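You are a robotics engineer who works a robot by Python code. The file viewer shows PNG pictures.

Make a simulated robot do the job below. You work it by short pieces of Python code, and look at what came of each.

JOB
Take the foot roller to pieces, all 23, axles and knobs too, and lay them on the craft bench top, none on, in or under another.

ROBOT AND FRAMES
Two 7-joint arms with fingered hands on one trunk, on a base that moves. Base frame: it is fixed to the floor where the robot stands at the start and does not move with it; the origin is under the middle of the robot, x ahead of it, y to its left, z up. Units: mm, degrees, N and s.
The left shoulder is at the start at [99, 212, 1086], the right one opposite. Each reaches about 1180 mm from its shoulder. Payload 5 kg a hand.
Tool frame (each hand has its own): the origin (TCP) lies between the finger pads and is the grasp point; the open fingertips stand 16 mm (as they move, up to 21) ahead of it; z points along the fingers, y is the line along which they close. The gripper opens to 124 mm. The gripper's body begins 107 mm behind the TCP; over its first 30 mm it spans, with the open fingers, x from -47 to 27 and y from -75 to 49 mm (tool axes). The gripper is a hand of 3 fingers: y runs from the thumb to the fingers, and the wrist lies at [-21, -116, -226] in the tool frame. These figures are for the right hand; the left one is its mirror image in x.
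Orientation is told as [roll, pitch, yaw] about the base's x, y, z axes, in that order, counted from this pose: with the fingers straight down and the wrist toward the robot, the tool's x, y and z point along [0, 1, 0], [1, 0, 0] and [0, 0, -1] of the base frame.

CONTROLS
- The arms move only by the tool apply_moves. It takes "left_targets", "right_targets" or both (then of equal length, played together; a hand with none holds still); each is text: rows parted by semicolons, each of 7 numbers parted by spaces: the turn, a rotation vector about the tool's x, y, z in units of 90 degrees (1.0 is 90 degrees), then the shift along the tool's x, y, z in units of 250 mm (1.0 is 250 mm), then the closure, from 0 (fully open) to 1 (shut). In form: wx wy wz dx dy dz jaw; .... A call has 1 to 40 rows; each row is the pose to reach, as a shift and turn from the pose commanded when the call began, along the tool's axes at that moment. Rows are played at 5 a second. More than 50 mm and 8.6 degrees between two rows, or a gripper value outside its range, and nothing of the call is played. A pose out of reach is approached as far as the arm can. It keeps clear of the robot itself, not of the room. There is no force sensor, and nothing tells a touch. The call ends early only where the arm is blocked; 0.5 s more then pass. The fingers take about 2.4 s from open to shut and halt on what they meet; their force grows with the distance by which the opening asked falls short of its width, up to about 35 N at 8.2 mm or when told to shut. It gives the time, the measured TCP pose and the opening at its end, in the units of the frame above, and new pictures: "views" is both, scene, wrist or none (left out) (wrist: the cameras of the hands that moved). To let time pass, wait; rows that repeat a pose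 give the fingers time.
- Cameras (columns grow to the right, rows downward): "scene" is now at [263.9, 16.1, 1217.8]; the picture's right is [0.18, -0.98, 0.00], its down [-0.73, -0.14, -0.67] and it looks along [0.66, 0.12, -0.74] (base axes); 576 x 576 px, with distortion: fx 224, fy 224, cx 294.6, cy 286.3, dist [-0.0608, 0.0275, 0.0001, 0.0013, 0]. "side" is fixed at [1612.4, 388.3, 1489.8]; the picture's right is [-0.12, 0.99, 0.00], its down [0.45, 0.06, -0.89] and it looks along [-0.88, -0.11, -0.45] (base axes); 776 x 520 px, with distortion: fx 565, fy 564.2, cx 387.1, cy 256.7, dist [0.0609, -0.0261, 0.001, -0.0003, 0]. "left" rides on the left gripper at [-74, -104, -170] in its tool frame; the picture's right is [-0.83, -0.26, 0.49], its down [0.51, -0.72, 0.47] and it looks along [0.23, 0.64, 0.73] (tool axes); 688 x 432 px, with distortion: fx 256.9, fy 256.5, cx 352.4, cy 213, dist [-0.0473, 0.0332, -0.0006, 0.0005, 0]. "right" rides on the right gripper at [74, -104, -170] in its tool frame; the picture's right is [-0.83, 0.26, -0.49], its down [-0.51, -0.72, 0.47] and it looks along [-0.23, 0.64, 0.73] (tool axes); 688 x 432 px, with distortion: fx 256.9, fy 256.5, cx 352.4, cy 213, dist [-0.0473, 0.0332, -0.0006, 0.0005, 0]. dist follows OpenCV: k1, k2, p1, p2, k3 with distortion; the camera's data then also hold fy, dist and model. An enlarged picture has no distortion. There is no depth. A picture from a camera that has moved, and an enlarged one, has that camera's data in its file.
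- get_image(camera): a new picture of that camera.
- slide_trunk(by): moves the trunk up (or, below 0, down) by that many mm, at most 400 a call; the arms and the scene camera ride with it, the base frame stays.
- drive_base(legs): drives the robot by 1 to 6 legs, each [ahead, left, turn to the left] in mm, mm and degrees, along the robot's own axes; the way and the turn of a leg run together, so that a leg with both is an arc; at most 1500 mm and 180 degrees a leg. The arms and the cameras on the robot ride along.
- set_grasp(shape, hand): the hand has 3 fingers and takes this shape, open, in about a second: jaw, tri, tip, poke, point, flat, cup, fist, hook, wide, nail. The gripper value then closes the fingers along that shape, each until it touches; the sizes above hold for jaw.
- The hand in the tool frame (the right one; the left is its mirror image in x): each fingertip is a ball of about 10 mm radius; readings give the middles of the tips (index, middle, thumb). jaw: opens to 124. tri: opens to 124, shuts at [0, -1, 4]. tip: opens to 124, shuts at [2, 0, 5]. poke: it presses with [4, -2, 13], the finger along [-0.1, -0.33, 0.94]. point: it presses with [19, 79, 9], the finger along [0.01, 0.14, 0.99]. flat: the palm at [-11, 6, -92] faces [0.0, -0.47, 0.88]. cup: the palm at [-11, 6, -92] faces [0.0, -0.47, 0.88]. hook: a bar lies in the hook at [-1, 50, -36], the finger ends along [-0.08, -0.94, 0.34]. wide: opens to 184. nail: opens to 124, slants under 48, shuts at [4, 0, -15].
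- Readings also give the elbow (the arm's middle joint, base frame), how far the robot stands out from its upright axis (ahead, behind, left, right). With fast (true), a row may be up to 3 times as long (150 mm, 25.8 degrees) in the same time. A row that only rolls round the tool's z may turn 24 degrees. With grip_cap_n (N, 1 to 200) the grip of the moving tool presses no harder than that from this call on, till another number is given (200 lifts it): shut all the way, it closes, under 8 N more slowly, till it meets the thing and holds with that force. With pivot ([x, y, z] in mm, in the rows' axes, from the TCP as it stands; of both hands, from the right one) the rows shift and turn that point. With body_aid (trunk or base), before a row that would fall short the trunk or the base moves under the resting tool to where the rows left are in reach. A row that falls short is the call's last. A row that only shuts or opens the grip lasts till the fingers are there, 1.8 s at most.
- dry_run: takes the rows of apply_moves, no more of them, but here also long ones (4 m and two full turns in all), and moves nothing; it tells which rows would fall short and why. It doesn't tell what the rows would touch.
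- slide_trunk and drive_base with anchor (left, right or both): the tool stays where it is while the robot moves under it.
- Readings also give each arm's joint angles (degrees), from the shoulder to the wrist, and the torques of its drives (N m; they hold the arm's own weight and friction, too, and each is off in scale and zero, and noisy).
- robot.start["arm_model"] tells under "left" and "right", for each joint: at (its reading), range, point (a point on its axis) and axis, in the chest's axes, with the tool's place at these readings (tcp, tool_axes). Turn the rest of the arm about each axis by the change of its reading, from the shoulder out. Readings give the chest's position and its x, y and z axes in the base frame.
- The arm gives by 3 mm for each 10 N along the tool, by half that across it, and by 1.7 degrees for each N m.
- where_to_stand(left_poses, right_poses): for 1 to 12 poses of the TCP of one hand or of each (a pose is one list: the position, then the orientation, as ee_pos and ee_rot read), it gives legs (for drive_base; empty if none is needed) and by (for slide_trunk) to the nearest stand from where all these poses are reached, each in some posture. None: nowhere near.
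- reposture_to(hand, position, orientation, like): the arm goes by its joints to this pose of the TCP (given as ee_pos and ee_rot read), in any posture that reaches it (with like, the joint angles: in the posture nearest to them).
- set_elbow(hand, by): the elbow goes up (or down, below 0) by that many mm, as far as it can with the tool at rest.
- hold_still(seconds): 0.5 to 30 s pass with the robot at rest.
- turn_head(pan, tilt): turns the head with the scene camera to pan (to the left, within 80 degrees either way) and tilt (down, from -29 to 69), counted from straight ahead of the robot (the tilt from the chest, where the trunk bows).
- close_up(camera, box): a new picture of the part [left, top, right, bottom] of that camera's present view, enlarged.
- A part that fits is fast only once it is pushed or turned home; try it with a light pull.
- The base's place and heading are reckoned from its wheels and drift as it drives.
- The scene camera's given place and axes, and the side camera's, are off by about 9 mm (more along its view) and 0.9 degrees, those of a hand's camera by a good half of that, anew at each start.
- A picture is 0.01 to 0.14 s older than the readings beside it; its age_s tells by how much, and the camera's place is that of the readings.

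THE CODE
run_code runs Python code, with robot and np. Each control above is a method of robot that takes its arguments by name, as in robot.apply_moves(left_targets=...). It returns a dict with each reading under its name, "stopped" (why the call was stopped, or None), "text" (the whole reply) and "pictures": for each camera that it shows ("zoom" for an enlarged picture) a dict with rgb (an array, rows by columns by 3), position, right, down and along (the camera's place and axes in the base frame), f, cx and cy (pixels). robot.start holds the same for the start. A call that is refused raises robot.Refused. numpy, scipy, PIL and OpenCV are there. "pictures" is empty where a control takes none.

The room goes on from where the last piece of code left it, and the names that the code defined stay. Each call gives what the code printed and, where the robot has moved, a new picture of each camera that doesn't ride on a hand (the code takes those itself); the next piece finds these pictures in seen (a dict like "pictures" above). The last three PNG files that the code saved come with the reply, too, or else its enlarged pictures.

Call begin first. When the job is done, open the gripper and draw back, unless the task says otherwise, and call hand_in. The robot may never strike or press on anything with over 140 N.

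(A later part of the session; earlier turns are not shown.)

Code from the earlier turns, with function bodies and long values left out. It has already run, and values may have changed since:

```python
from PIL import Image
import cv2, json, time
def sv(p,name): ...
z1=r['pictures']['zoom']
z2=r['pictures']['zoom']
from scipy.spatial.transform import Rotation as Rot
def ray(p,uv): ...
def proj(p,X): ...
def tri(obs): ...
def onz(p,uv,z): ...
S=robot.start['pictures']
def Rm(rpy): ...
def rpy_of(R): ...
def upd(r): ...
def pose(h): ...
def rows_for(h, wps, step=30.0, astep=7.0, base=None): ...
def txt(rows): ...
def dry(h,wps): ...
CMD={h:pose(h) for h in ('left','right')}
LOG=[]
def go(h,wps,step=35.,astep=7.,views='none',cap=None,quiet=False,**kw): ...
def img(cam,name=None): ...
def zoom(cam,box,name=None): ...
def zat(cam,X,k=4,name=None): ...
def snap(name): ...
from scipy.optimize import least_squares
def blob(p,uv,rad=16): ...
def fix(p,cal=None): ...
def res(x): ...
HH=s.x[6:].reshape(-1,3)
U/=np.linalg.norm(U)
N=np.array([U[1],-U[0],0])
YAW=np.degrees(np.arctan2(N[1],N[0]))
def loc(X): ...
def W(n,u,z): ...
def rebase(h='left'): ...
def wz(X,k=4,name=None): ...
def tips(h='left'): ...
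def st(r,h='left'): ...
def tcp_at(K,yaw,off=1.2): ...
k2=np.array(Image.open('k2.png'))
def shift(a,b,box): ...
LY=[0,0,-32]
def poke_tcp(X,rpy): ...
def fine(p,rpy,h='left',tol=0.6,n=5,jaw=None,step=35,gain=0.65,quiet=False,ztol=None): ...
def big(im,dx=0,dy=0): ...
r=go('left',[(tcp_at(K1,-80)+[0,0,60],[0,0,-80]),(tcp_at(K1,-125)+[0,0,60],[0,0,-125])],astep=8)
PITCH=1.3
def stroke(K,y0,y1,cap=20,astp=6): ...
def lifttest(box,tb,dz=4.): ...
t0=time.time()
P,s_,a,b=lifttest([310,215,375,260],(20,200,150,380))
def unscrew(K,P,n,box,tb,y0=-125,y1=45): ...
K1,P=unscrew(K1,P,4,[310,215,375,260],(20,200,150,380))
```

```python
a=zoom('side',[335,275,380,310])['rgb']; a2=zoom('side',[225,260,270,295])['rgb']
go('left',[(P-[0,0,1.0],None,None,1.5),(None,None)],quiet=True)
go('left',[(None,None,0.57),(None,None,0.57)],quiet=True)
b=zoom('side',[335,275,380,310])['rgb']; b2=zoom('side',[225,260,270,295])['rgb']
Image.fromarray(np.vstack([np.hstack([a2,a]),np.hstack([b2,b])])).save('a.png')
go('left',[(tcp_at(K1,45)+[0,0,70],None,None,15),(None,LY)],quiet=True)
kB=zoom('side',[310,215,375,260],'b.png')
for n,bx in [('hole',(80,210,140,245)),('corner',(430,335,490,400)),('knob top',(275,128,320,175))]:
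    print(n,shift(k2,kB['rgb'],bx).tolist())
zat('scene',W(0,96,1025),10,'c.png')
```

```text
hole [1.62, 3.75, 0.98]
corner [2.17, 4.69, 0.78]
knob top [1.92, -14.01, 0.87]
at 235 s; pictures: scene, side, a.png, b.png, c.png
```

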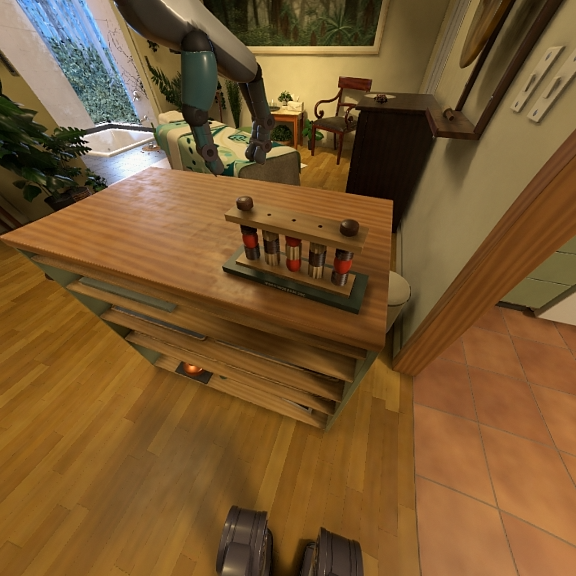

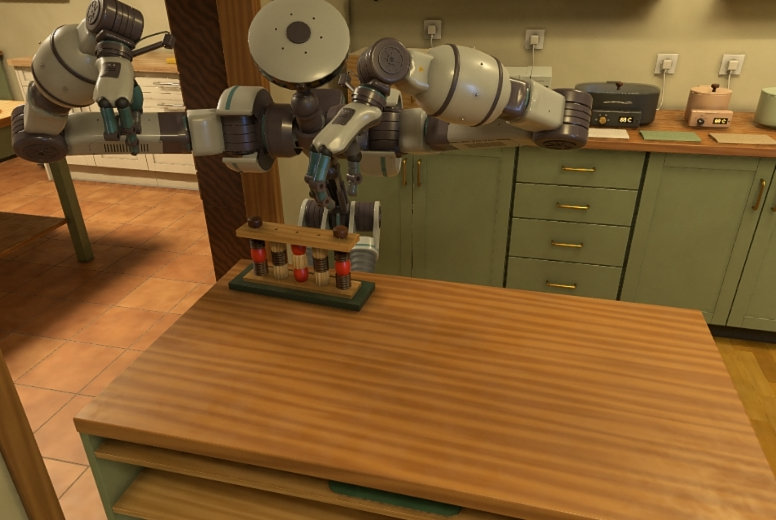

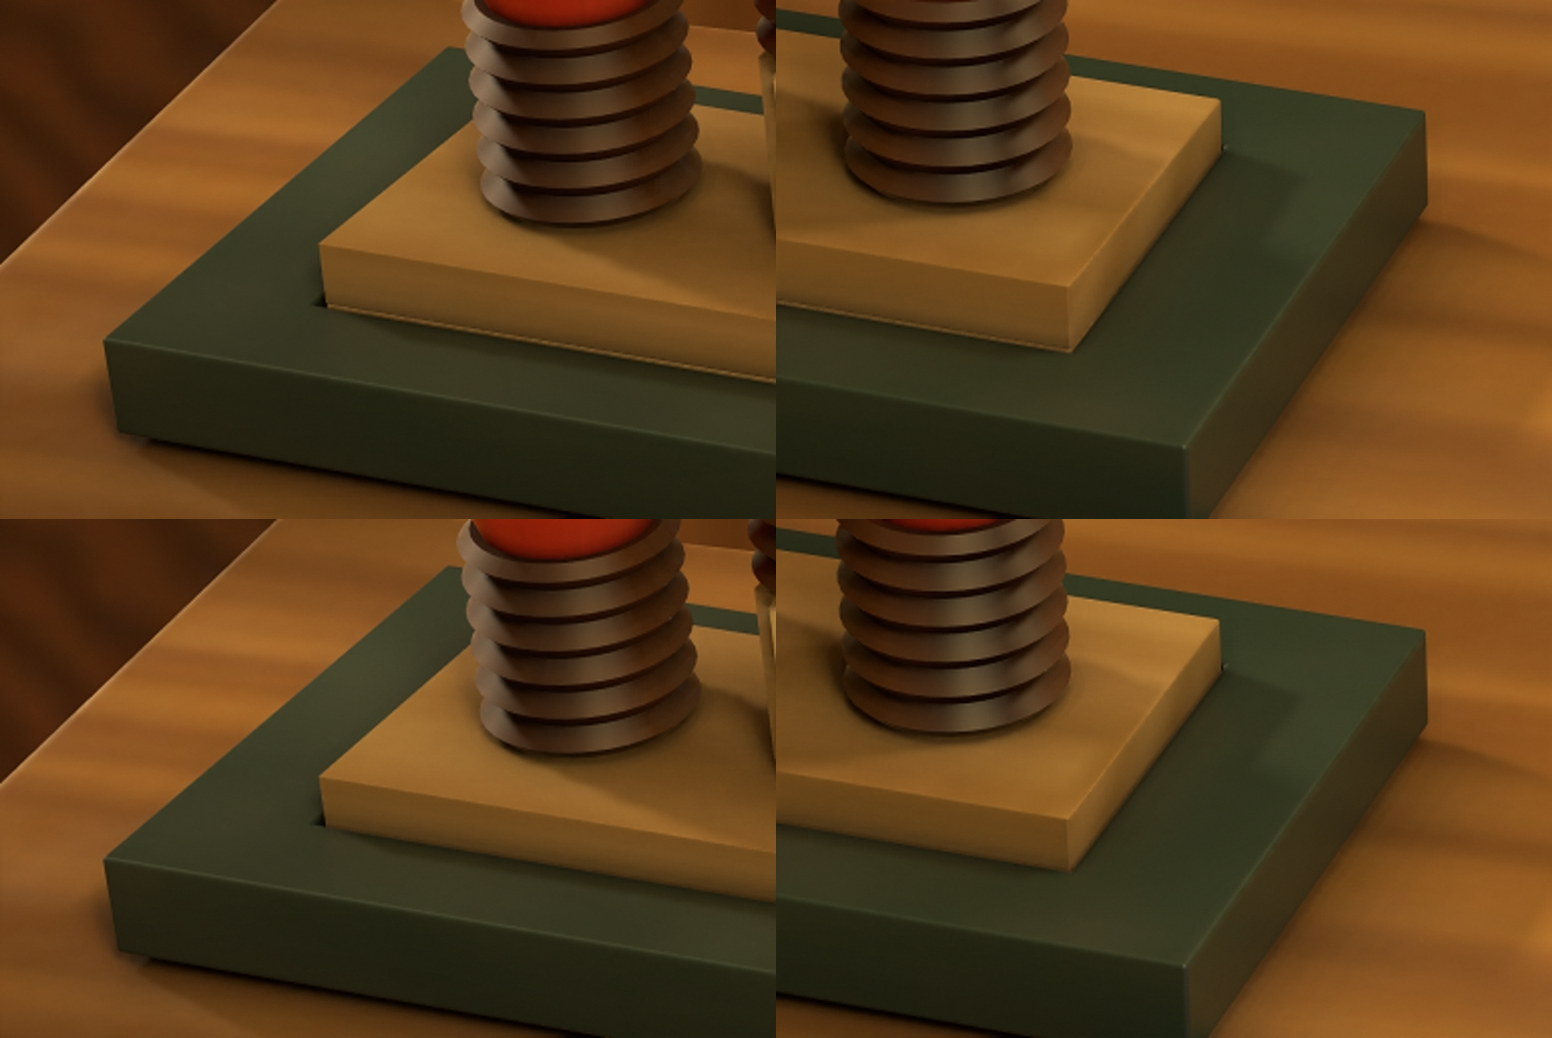

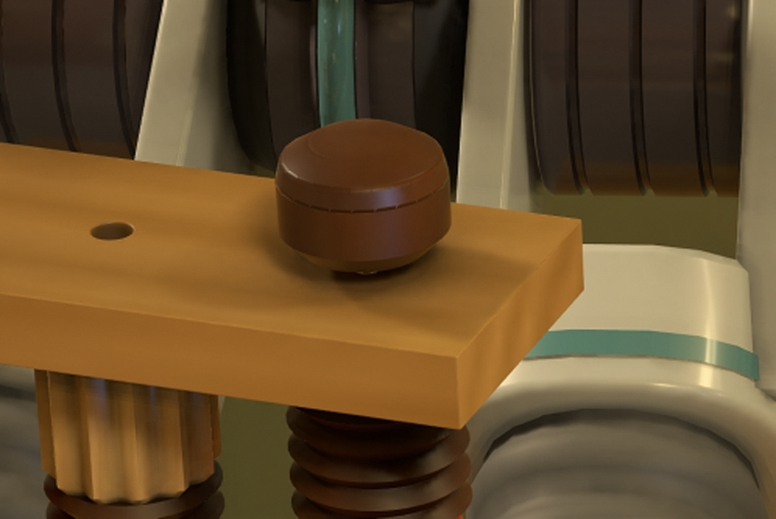

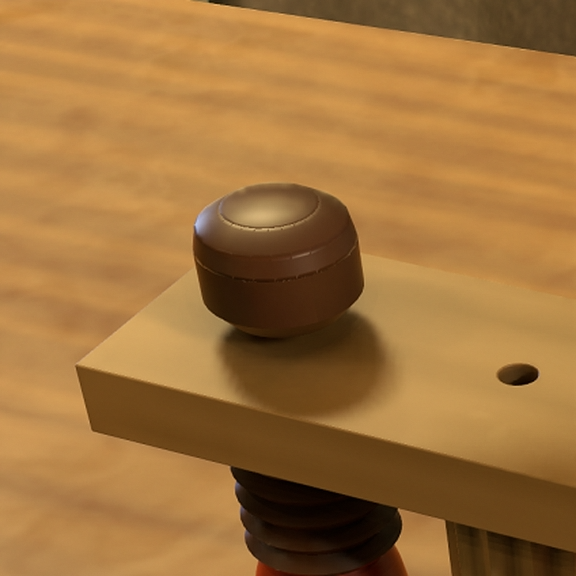

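```python
PITCH=1.0
K1=W(0.3,96.6,1034.5)
rebase('left')
go('left',[(tcp_at(K1,-80)+[0,0,40],[0,0,-80])],quiet=True)
K1,P=unscrew(K1,None,5,[310,215,375,260],(20,200,150,380))
zoom('side',[220,200,390,320],'b.png'); wz(K1-[0,0,8],5,'c.png'); print(loc(K1))
```

```text
loc [   0.1   94.3 1035.3] err [ 0.4 -1.3  0.3] rot [ 0.  -0.3 44.9] gap 19.6 tq [38.6 -3.6 10.7 -5.3 -0.3 -0.5  0.4]
  gap0 21.0
  loc [   1.6   95.  1036.6] err [ 1.9 -0.6 -2.4] rot [ 0.1 -0.2 44.6] gap 19.6 tq [42.8 -3.1 12.2 -7.3 -1.8 -0.7  0.6]
  lift: tcp rose 1.3, rail shift px [-1.86, -3.25, 0.98]
  loc [  -0.3   94.1 1035. ] err [ 0.1 -1.5 -0.4] rot [ 0.2 -0.3 44.9] gap 20.7 tq [39.3 -2.7 10.5 -5.3 -0.6 -0.4  0.4]
  gap0 22.9
  loc [  -0.1   94.9 1037.2] err [ 0.2 -0.7 -2.2] rot [ 0.2 -0.4 44.8] gap 20.6 tq [42.6 -3.  12.6 -8.1 -2.1 -1.   0.6]
  lift: tcp rose 2.2, rail shift px [-4.34, -9.74, 0.94]
  loc [  -0.5   95.1 1037.2] err [-0.1 -0.5  1.3] rot [-0.6 -0.2 45.4] gap 20.9 tq [38.7 -2.7 10.  -7.6 -1.3 -1.5  0.4]
  gap0 20.6
  loc [  -0.8   95.2 1040.2] err [-0.5 -0.4  0.3] rot [-0.6 -0.2 45.2] gap 20.9 tq [38.3 -4.  11.  -7.3 -1.3 -0.3  0.5]
  lift: tcp rose 3.0, rail shift px [-0.66, 1.61, 0.97]
  loc [   0.2   96.6 1037.4] err [0.6 1.  1. ] rot [-0.4  0.1 45. ] gap 0.0 tq [38.  -3.3 10.5 -6.9 -1.1 -0.4  0.6]
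  gap0 22.0
  loc [   0.4   97.7 1040. ] err [ 0.7  2.1 -0.4] rot [-0.4  0.1 45. ] gap 0.0 tq [38.6 -4.  10.9 -6.3 -1.2 -0.3  0.6]
  lift: tcp rose 2.6, rail shift px [-1.31, 0.66, 0.94]
FREE?
[   0.3   96.6 1036.4]
at 308 s; pictures: scene, side, a.png, b.png, c.png
```

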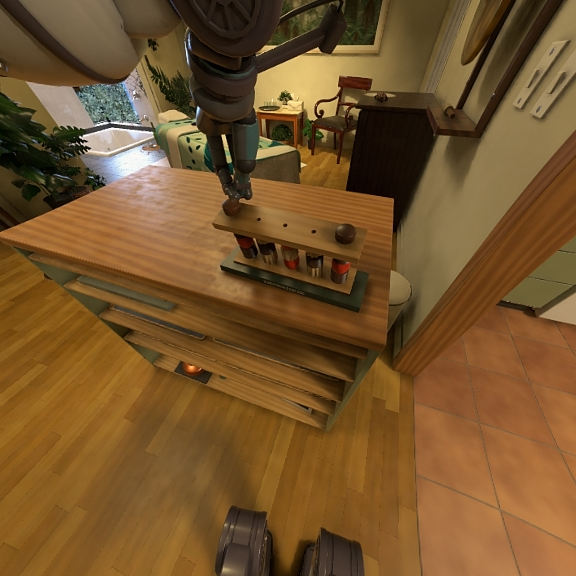

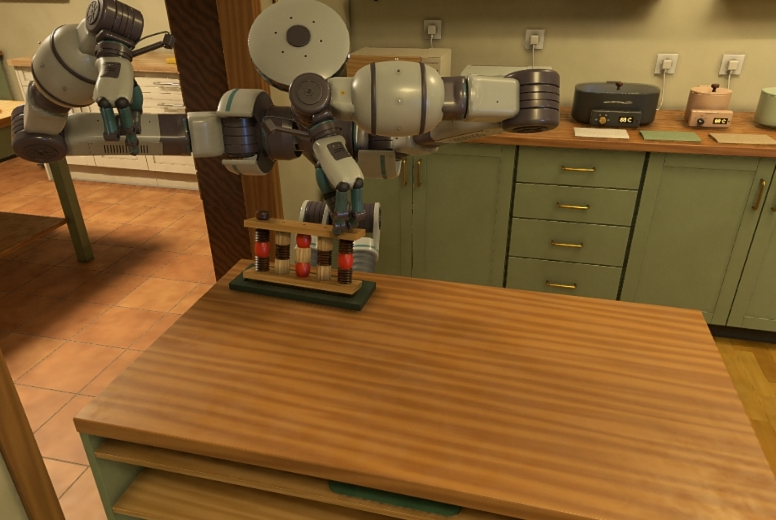

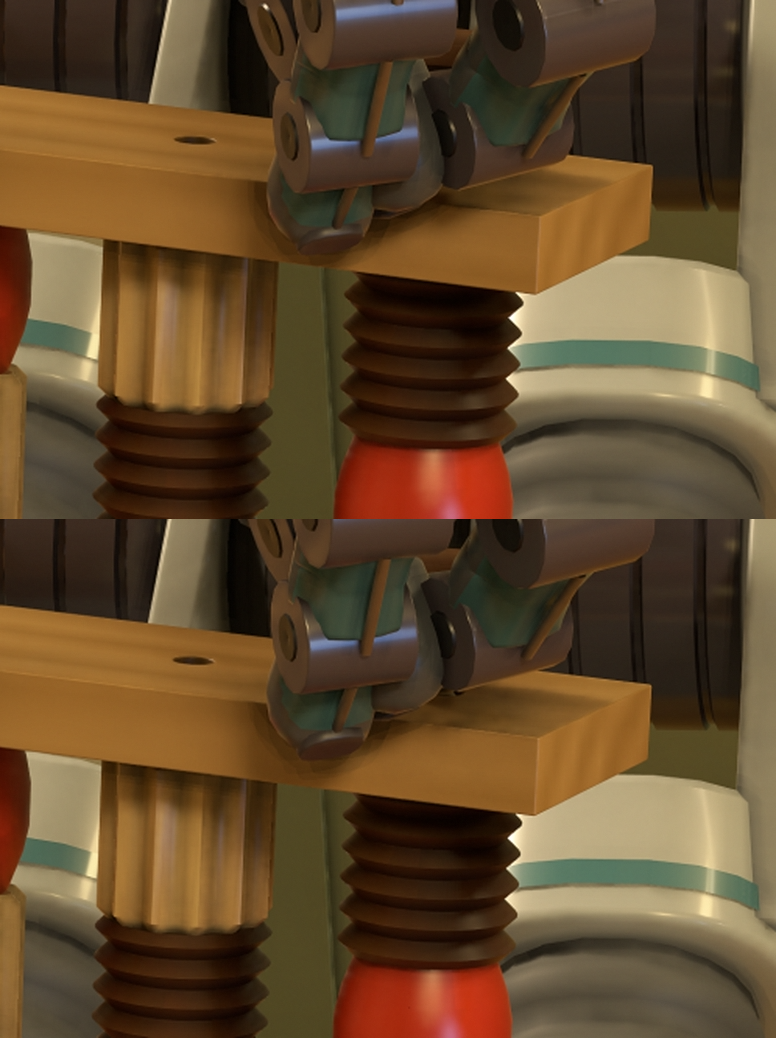

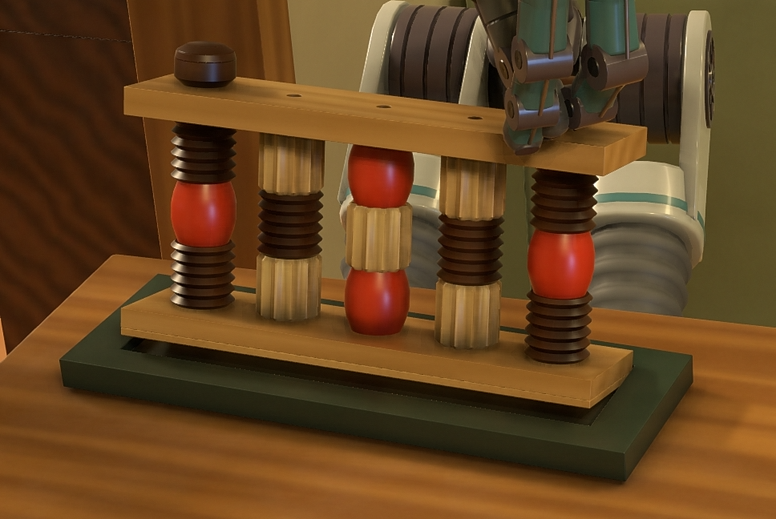

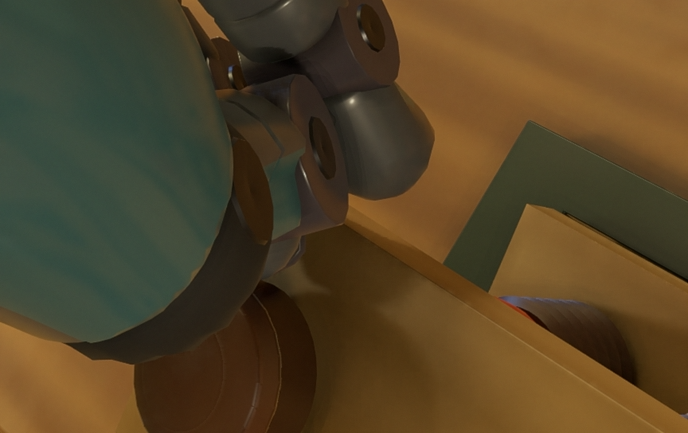

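```python
zat('scene',W(-25,96,1025),7,'a.png')
zat('scene',W(-10,0,960),3,'b.png')
wz(W(-25,96,1025),3,'c.png'); print(tips())
for l in LOG[-14:]: print(l[0],loc(l[2]),loc(l[3]),l[4],np.array(l[5]))
```

```text
[[  12.8   93.7 1036.1]
 [ -12.   104.2 1040.4]
 [   5.4  103.8 1044.1]]
278.8 [   0.8   97.7 1035.4] [   1.4   97.9 1033.4] 54.9 [44.1 -1.3 12.6 -1.3  1.9  0.2  0.6]
279.2 [   0.8   97.7 1035.4] [   0.8   96.2 1035.8] 54.9 [44.6 -2.  12.4 -2.1  2.   0.2  0.6]
279.7 [   0.8   97.7 1035.4] [   0.7   96.2 1035.7] 54.9 [44.  -2.  12.4 -1.7  2.   0.3  0.6]
280.4 [   0.8   97.7 1035.4] [   1.9   99.  1035.1] 54.9 [43.4 -1.3 12.4 -1.1  2.1  0.2  0.5]
282.8 [   0.8   97.7 1035.4] [   2.    99.3 1035.1] 20.6 [44.2 -1.6 12.5 -1.5  2.   0.2  0.6]
289.0 [  -0.4   95.6 1035.9] [  -0.5   95.1 1037.2] 20.9 [38.7 -2.7 10.  -7.6 -1.3 -1.5  0.4]
290.1 [  -0.4   95.6 1039.9] [  -0.8   95.2 1040.2] 20.9 [38.3 -4.  11.  -7.3 -1.3 -0.3  0.5]
290.9 [  -0.4   95.6 1035.9] [  -1.    95.5 1038.5] 20.7 [35.5 -2.8  9.4 -5.2 -0.2 -0.7  0.3]
292.7 [  -0.4   95.6 1035.9] [  -1.6   96.2 1035.7] 52.3 [38.5 -4.3 10.9 -6.7 -1.3 -0.4  0.6]
298.0 [   0.8   97.7 1040.9] [   0.6   98.5 1042. ] 52.2 [44.9 -1.3 12.2 -1.2  1.9  0.3  0.6]
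298.6 [   0.8   97.7 1035.9] [   1.2   98.  1036.8] 52.2 [44.2 -0.8 12.8 -1.1  2.   0.3  0.6]
300.7 [   0.8   97.7 1035.9] [   1.    98.1 1036.6] 22.0 [44.5 -1.2 12.7 -1.5  2.   0.4  0.5]
307.0 [  -0.4   95.6 1036.4] [   0.2   96.6 1037.4] 0.0 [38.  -3.3 10.5 -6.9 -1.1 -0.4  0.6]
308.0 [  -0.4   95.6 1040.4] [   0.4   97.7 1040. ] 0.0 [38.6 -4.  10.9 -6.3 -1.2 -0.3  0.6]
at 308 s; pictures: a.png, b.png, c.png
```

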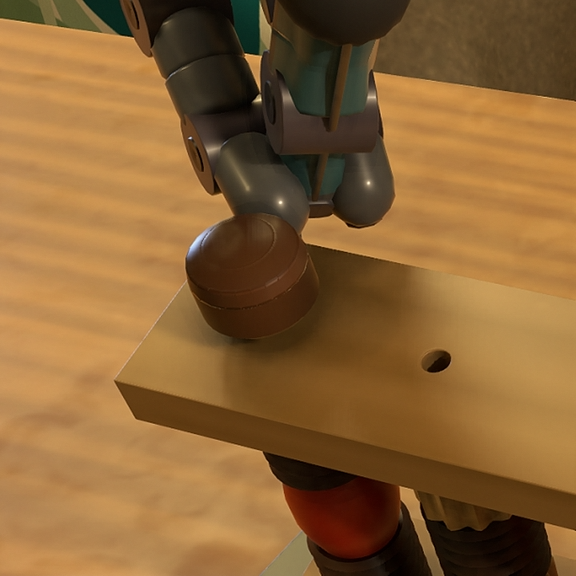

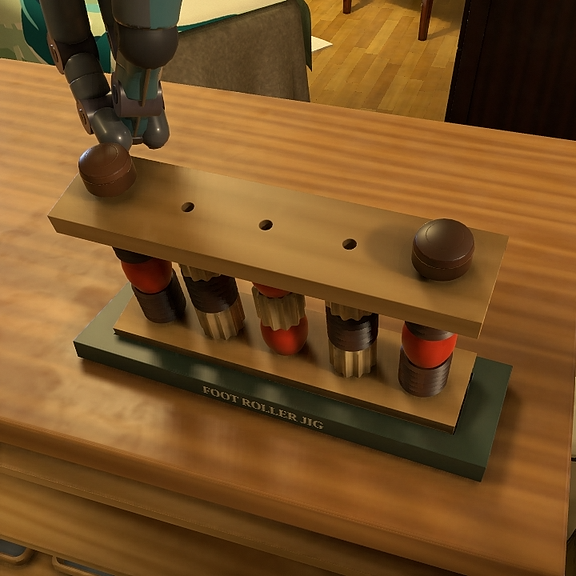

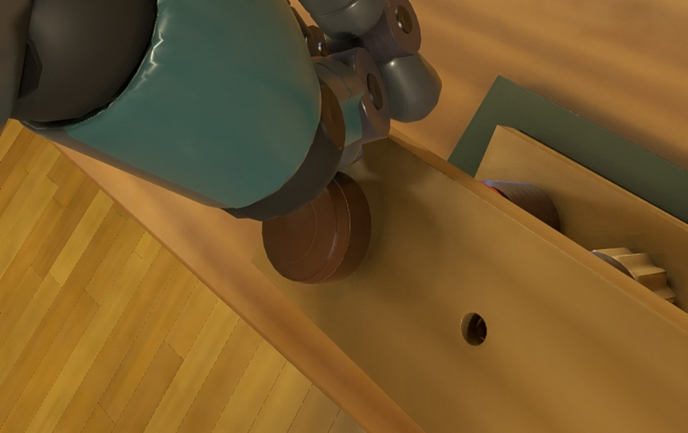

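```python
Pc=CMD['left'][0].copy()
r=go('left',[(Pc+N*16+[0,0,-1],None,None,1.2),(None,None)],quiet=True); st(r)
a=zoom('side',[220,200,390,320])['rgb']; zat('scene',W(-15,96,1025),7,'b.png')
Image.fromarray(a).save('a.png')
```

```text
loc [  15.8   96.3 1039.5] err [0.2 0.7 0.1] rot [-0.3  0.  45.1] gap 0.0 tq [38.9 -3.7 10.8 -6.4 -1.1 -0.4  0.5]
at 311 s; pictures: scene, side, b.png, a.png
```

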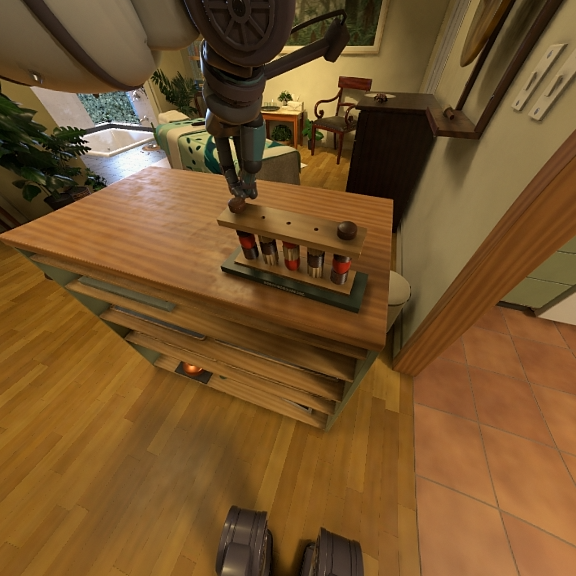

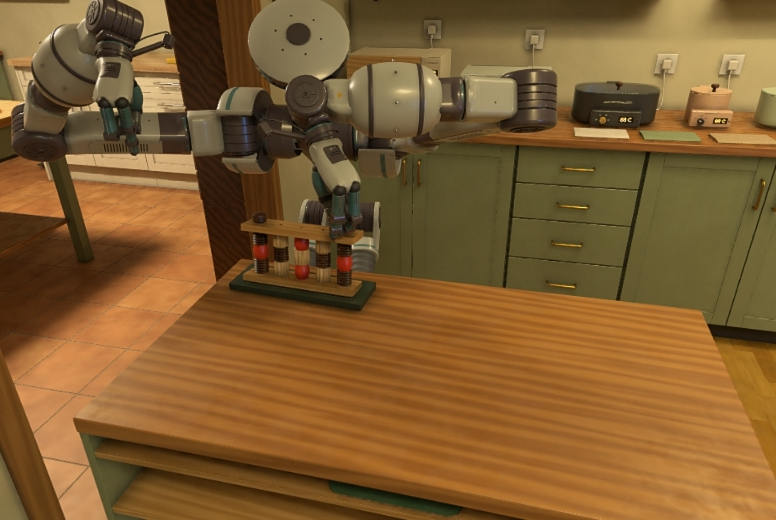

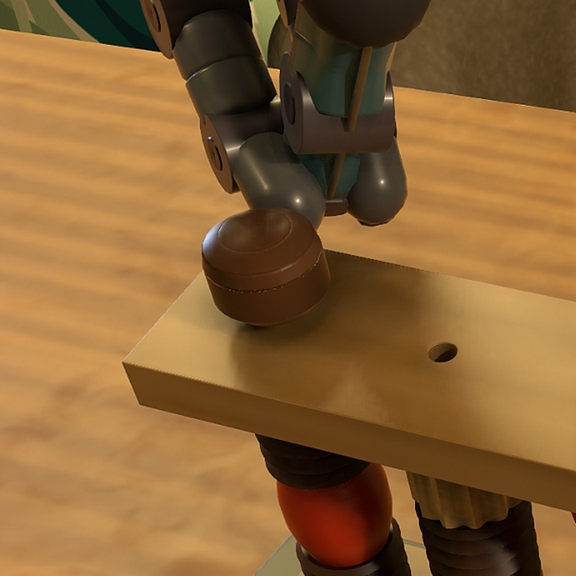

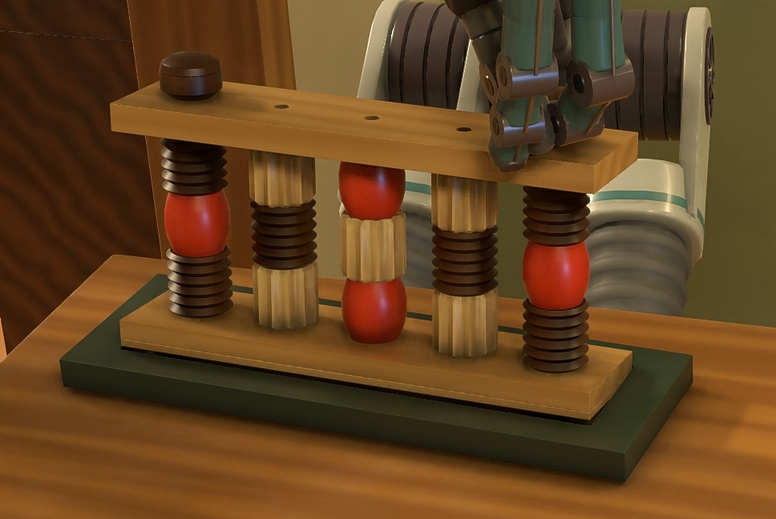

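```python
r=go('left',[(Pc+N*42+[0,0,-2],None,None,1.2),(None,None)],quiet=True); st(r)
zat('scene',W(0,96,1025),10,'b.png')
r=go('left',[(Pc+N*45+[0,0,70],None,None,10),(W(0,97,1110),LY,0.57)],quiet=True); st(r)
zoom('side',[220,200,390,320],'a.png')
kB=zoom('side',[310,215,375,260],'c.png')
```

```text
loc [  42.    96.6 1038.9] err [0.4 1.  0.5] rot [-0.4  0.  45.1] gap 0.0 tq [40.9 -3.5 11.6 -6.1 -1.2 -0.2  0.5]
  loc [  -1.1   99.5 1110.9] err [-1.1  2.5  0.9] rot [  0.1  -0.4 -32.2] gap 51.1 tq [33.5 -5.  10.9 -7.1 -0.2  0.8  0.6]
at 320 s; pictures: scene, side, b.png, a.png, c.png
```

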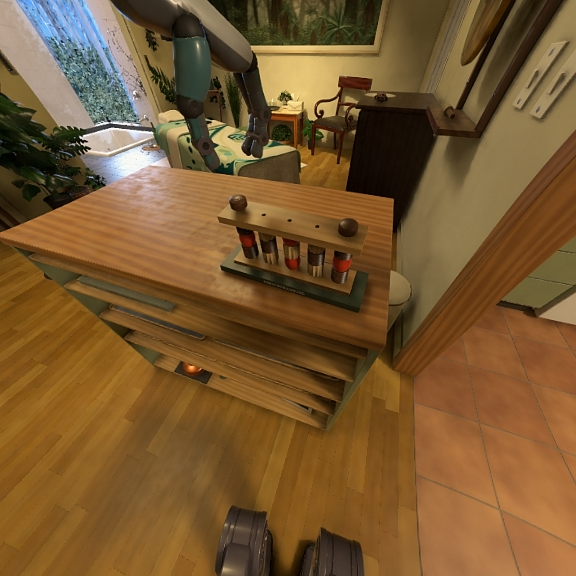

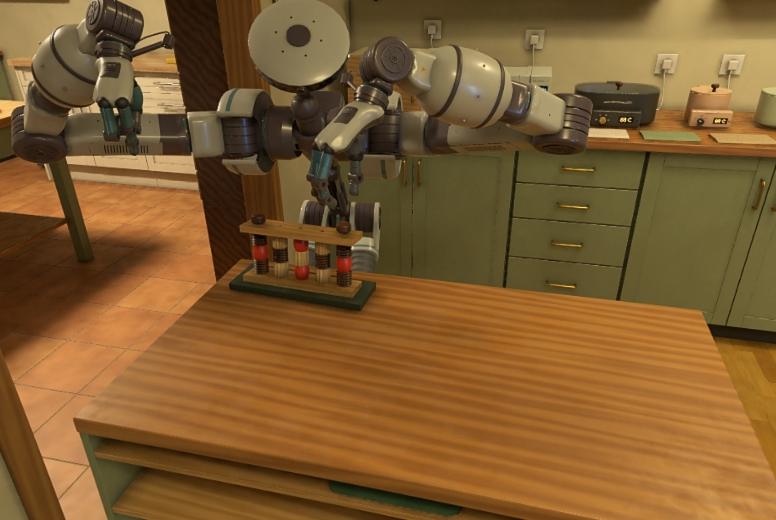

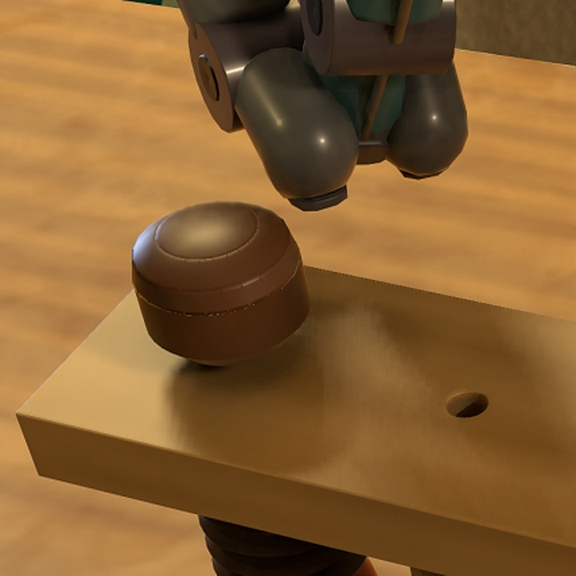

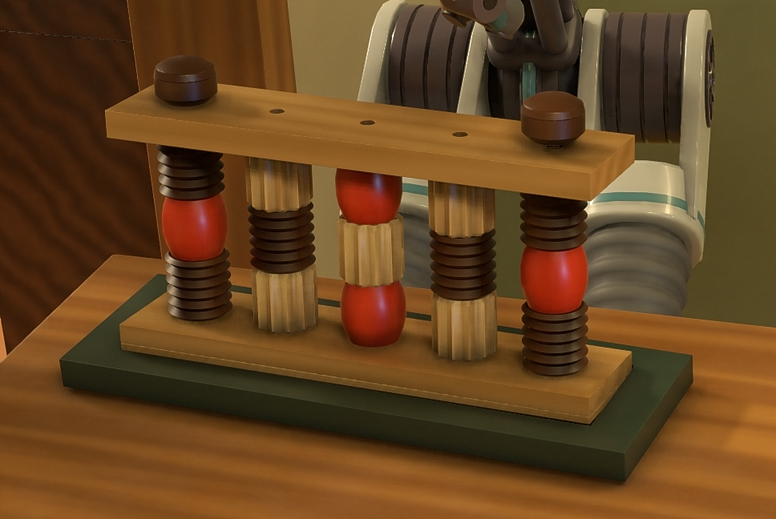

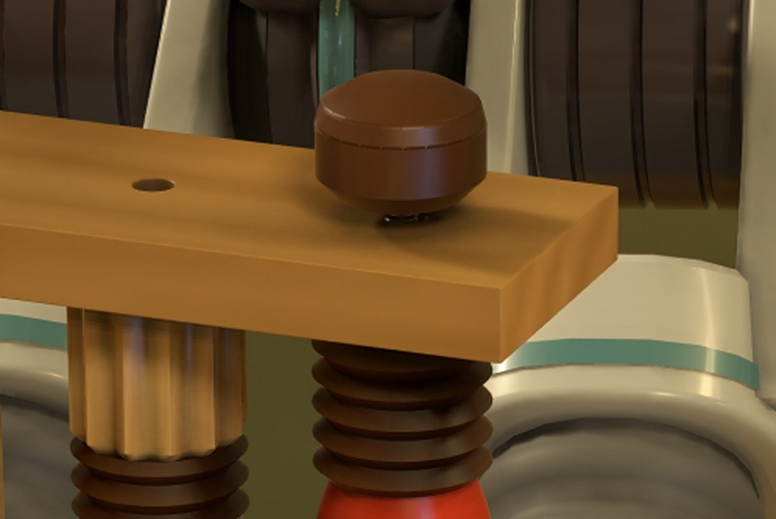

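```python
def calib(p,pts,uvs,sig=0.7):
    f=lambda c: np.concatenate([((proj(fix(p,c),pts)-np.array(uvs))/sig).ravel(),c[:3]/7,c[3:]/0.7])
    s=least_squares(f,np.zeros(6)); print(s.x,(s.fun[:-6]*sig)); return s.x
pts=np.vstack([HH,W(30,124.5,1018),W(30,-124.5,1018),W(-30,124.5,1018),W(-30,-124.5,1018)])
CS=calib(z2,pts,[(444,150),(351,137),(261,125),(575,198),(89,129),(620,146),(140,90)][:7],1.0)
CH=calib(z1,pts[[0,1,2,4,5,6]],[(194,167),(276,185),(363,205),(526,209),(45,164),(503,275)],1.0)
def sz(X,k=4,name=None): return fix(zat('side',X,k,name),CS)
def hz(X,k=4,name=None): return fix(zat('scene',X,k,name),CH)
a=wz(W(-13,96,1030),5,'a.png'); b=hz(W(-13,96,1030),8,'b.png'); c=fix(kB,CS)
```

```text
[-27.4   9.9  -9.7   0.6   1.3   0.8] [ 0.4 -0.2 -0.8  2.  -2.5  1.2 -0.3 -0.6 -4.8  2.9  0.2 -0.8  7.9 -4.6]
[ 3.9  3.2 -4.7  0.3 -0.1 -0.5] [ 0.6 -0.8  0.5  0.7  0.5  0.2 -0.2 -0.6 -0.9  0.3 -0.4  0.2]
at 320 s; pictures: a.png, b.png
```

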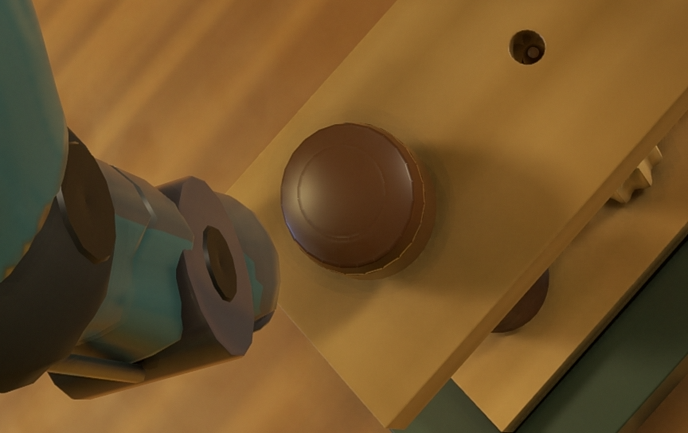

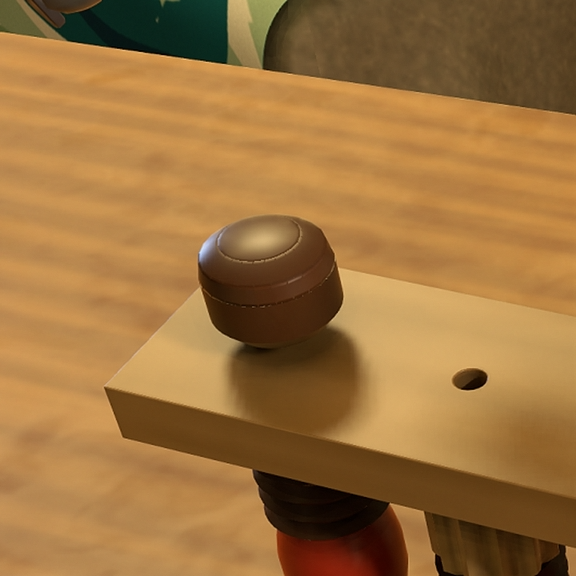

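```python
CS=calib(z2,pts[:6],[(444,150),(351,137),(261,125),(575,198),(89,129),(620,146)],1.0)
c=fix(kB,CS)
for n,o in [('hole',[(a,(527,47)),(b,(470,379)),(c,(153,185))]),('knob mid',[(a,(358,201)),(b,(271,281)),(c,(401,141))]),('corner',[(a,(388,428)),(b,(105,387)),(c,(617,185))])]:
    X,e=tri(o); print(n,loc(X),e, loc(tri(o[:2])[0]))
# jig and bench heights from original views
zz1,zz2=fix(z1,CH),fix(z2,CS)
for n,p,q in [('jig nearL',(39,339),(690,357)),('jig farR',(522,367),(58,358)),('low nearL',(84,319),(629,352)),('low farR',(480,367),(119,333))]:
    X,e=tri([(zz1,p),(zz2,q)]); print(n,loc(X),e)
for n,p,q in [('tbl nearL',(0,234),(703,311)),('tbl farR',(393,198),(75,419)),('tbl nearR',(386,335),(241,259))]:
    X,e=tri([(fix(S['scene'],CH),p),(fix(S['side'],CS),q)]); print(n,X,loc(X),e)
```

```text
[-4.6  1.5 -7.7  0.2  0.2  0.5] [ 1.1 -0.6  0.9  0.8  0.3 -0.6 -2.1  0.5 -1.1  0.3  0.9 -0.4]
hole [ -14.2   49.7 1020.3] [0.4, 0.6, 0.2] [ -14.    49.8 1020. ]
knob mid [ -15.9   97.  1034.3] [0.4, 0.6, 0.3] [ -15.5   97.4 1033.8]
corner [ -44.6  125.6 1017.4] [0.7, 0.7, 0.4] [ -44.   126.  1016.4]
jig nearL [-49.5 149.3 898. ] [0.7, 0.7]
jig farR [  47.9 -148.6  898.7] [0.9, 0.9]
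low nearL [-29.4 125.2 907.5] [0.5, 0.5]
low farR [  28.7 -124.4  906.8] [0.7, 0.7]
tbl nearL [597.4 884.4 880.4] [-163.   790.7  880.4] [5.2, 5.2]
tbl farR [1009.3 -170.4  881. ] [ 456.4 -157.3  881. ] [3.0, 3.0]
tbl nearR [ 476.5 -102.2  887.1] [ -79.1 -199.8  887.1] [3.1, 3.1]
at 320 s; pictures: none, as the robot has not moved
```

```python
def Rt_(yaw,tiltU=0.,tiltN=0.):
    return Rot.from_rotvec(np.radians(tiltU)*U).as_matrix()@Rot.from_rotvec(np.radians(tiltN)*N).as_matrix()@Rm([0,0,yaw])
Rk=Rt_(YAW,-6.6); ax=-Rk[:,2]
Kp=W(-15.7,97.2,1034.0)+ax*2.5-Rk[:,1]*1.2
rebase('left')
fine(Kp+ax*30,Rk,step=20,n=2); fine(Kp,Rk,step=8,n=3)
r=go('left',[(None,None,1.0),(None,None,1.0)],cap=12,quiet=True); st(r); print(tips())
a=zoom('side',[310,208,375,253])['rgb']; a1=wz(Kp,5)['rgb']
r=go('left',[(Kp+ax*4,None,None,1),(None,None)],quiet=True); st(r)
b=zoom('side',[310,208,375,253])['rgb']; b1=wz(Kp,5)['rgb']
print(shift(a,b,(20,230,150,420)))
Image.fromarray(np.vstack([a,b])).save('a.png'); Image.fromarray(np.vstack([a1,b1])).save('b.png'); hz(Kp,8,'c.png')
```

```text
fine t323 left loc [ -21.6   97.6 1066.3] err [-0.8  0.6  0.2] ang 0.5 n 2 gap 51.1
fine t326 left loc [ -15.9   96.9 1036.6] err [ 1.2 -0.6  0.3] ang 0.3 n 3 gap 51.1
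  loc [ -15.6   96.7 1036.4] err [ 1.5 -0.5  0.1] rot [ -0.2  -6.4 -12. ] gap 20.7 tq [30.2 -3.1 10.7 -5.4 -1.   0.5  0.6]
[[   3.7   83.6 1033.3]
 [   5.4  108.6 1033.7]
 [ -36.    96.7 1031.4]]
  loc [ -16.1   98.8 1039.6] err [ 1.6  1.6 -0.7] rot [ -0.2  -6.4 -12. ] gap 18.0 tq [31.8 -4.  11.1 -6.7 -1.2  0.6  0.6]
[ 1.8 -0.6  0.9]
at 329 s; pictures: scene, side, a.png, b.png, c.png
```

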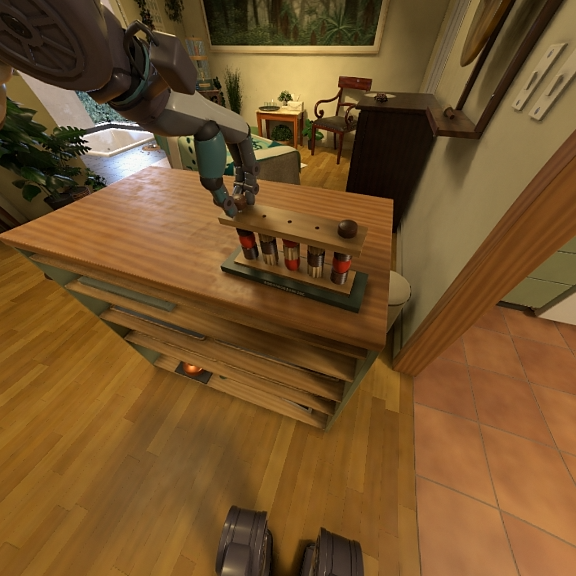

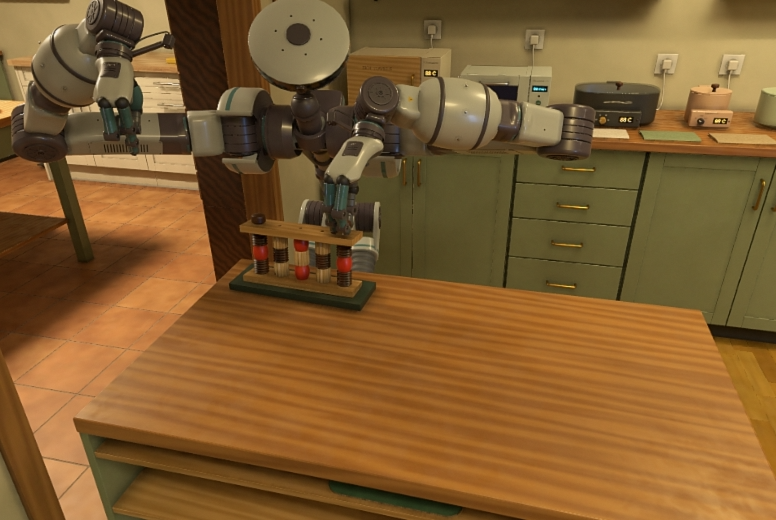

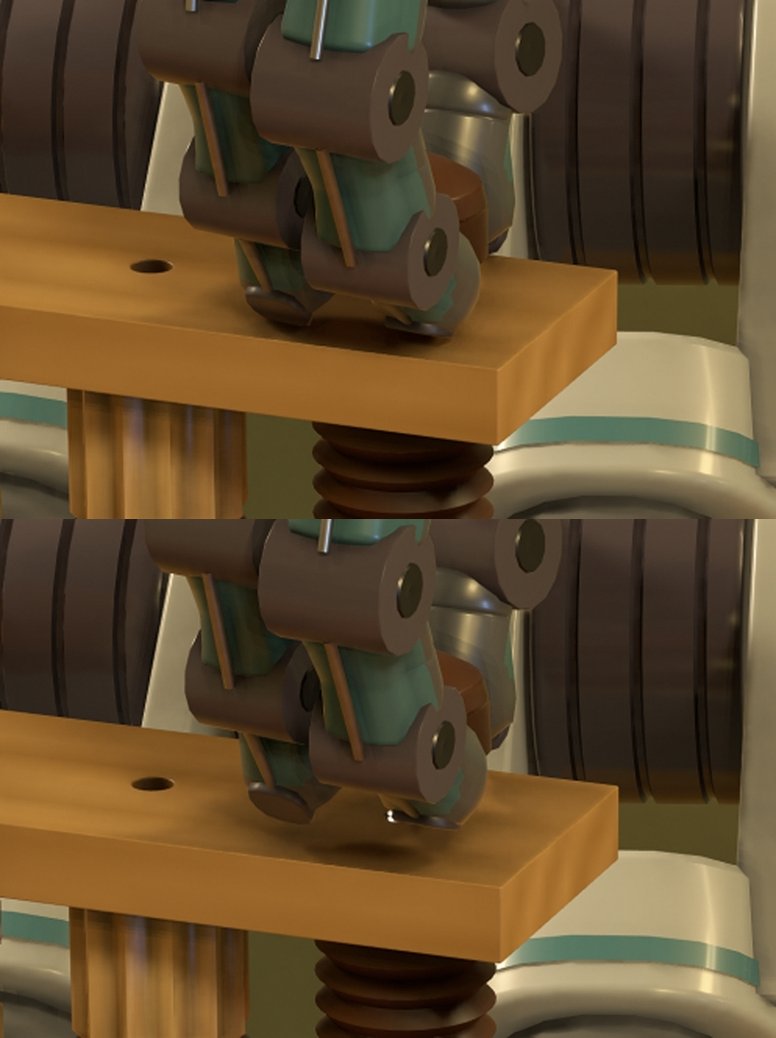

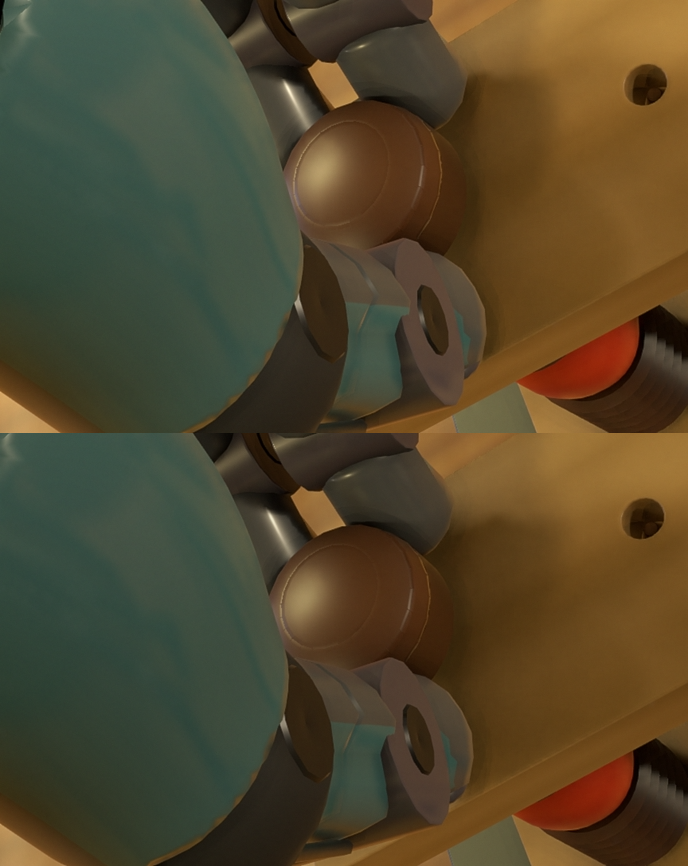

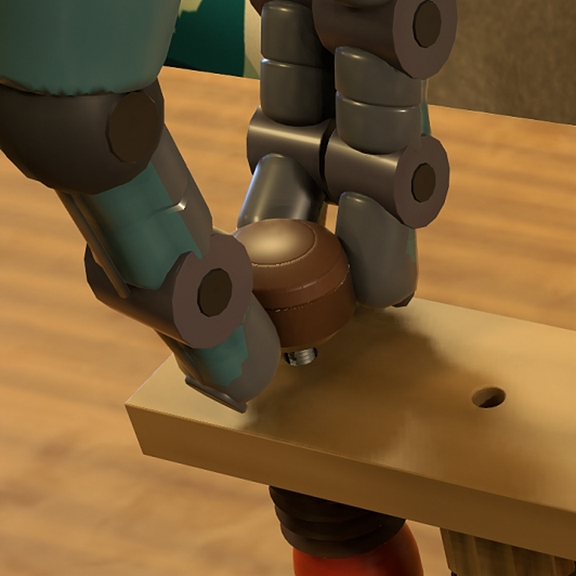

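```python
ims=[]
for d in (8,14):
    r=go('left',[(Kp+ax*d,None,None,1),(None,None)],quiet=True); st(r)
    ims.append(hz(Kp,8)['rgb'])
Image.fromarray(np.hstack(ims)).save('a.png'); zoom('side',[220,190,390,310],'b.png')
```

```text
loc [ -17.6   97.8 1044.3] err [0.5 0.6 0. ] rot [ -0.2  -6.4 -12. ] gap 18.0 tq [31.4 -3.9 10.7 -6.4 -1.1  0.5  0.6]
  loc [ -18.4   96.8 1049.7] err [ 0.4 -0.4 -0.6] rot [ -0.2  -6.4 -12. ] gap 18.0 tq [30.6 -4.1 10.8 -6.2 -1.3  0.6  0.6]
at 331 s; pictures: scene, side, a.png, b.png
```

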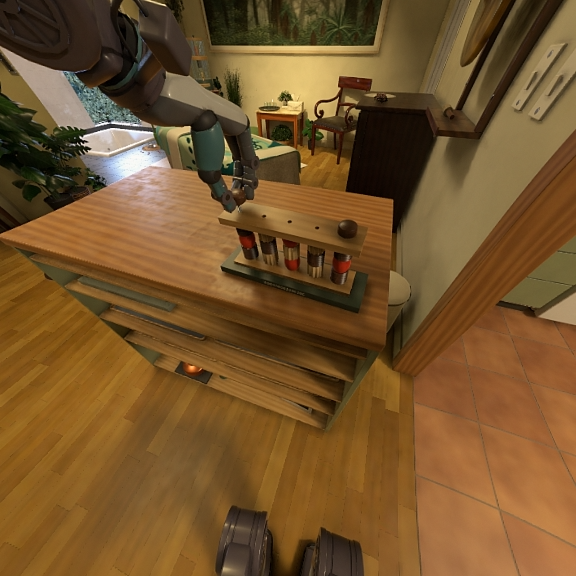

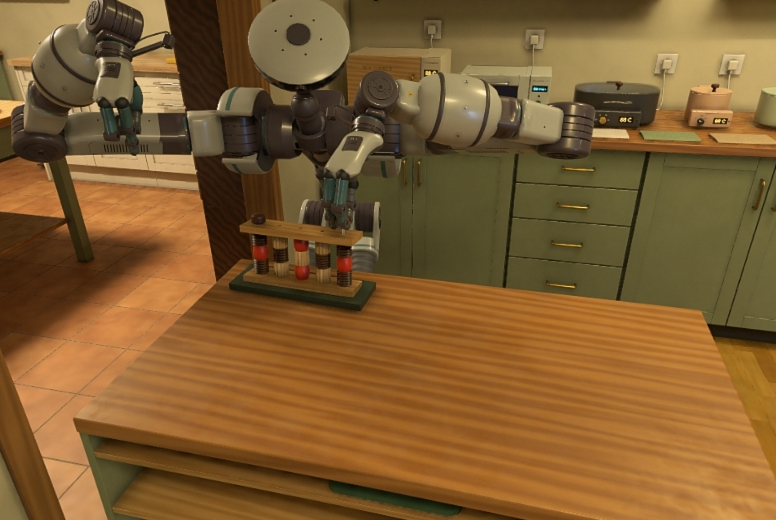

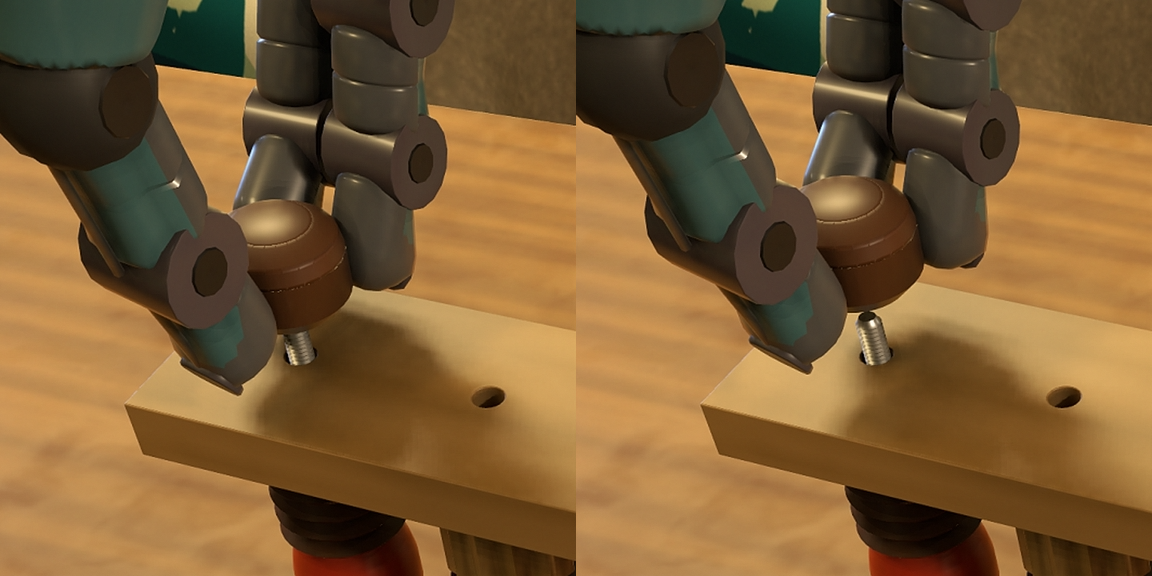

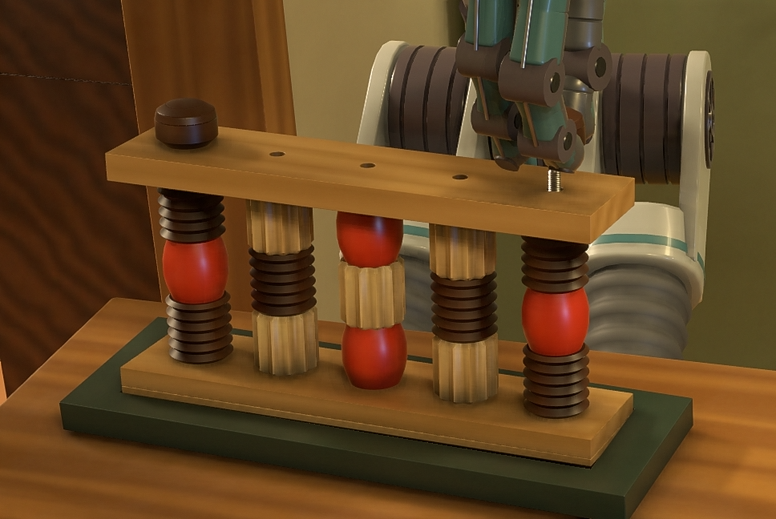

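```python
r=go('left',[(Kp+ax*40,None,None,8),([670,600,1060],[0,0,0]),([670,640,930],None,None,25),(None,None)],step=30)
fine([670,640,908],[0,0,0],step=6,n=1)
for z in (904,902,900,898,896,894):
    r=go('left',[([670,640,z],None,None,2),(None,None)],quiet=True); st(r)
    if pose('left')[0][2]-z>2.2: break
print(tips())
zat('side',[670,640,895],8,'a.png'); wz([670,640,895],4,'b.png')
```

```text
t337 left pos [670.8 639.4 929.8] err [ 0.8 -0.6 -0.2] rot [ 0.  -0.1 -0.1] gap 18.3
fine t339 left loc [-42.2 566.1 909.1] err [-0.4 -0.1  1.1] ang 0.1 n 1 gap 19.0
  loc [-41.7 567.2 904.9] err [0.1 0.8 0.9] rot [ 0.  -0.1 -0.1] gap 19.4 tq [21.8  5.1 14.   2.1  0.3  1.   0.6]
  loc [-41.2 567.1 902.7] err [0.7 0.8 0.7] rot [ 0.  -0.1 -0.1] gap 19.4 tq [22.1  5.  14.3  1.9  0.3  1.   0.6]
  loc [-41.3 566.7 899.8] err [ 0.5  0.4 -0.2] rot [ 0.  -0.1 -0.1] gap 19.6 tq [21.5  5.1 13.9  2.1  0.3  1.   0.6]
  loc [-43.3 566.6 898.9] err [-1.5  0.3  0.9] rot [ 0.  -0.2 -0.1] gap 19.6 tq [21.7  5.1 14.1  1.6  0.3  1.   0.6]
  loc [-41.7 568.  896.3] err [0.2 1.7 0.3] rot [ 0.  -0.1 -0.1] gap 19.6 tq [21.9  5.3 14.4  1.7  0.3  0.8  0.6]
  loc [-42.  567.8 896.2] err [-0.1  1.5  2.2] rot [ 0.  -0.1 -0.1] gap 19.7 tq [19.2  4.6 12.8  1.7  0.6  0.6  0.5]
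[[-22.  559.1 890.6]
 [-25.5 585.1 892.6]
 [-62.9 563.4 892.9]]
at 342 s; pictures: scene, side, a.png, b.png
```

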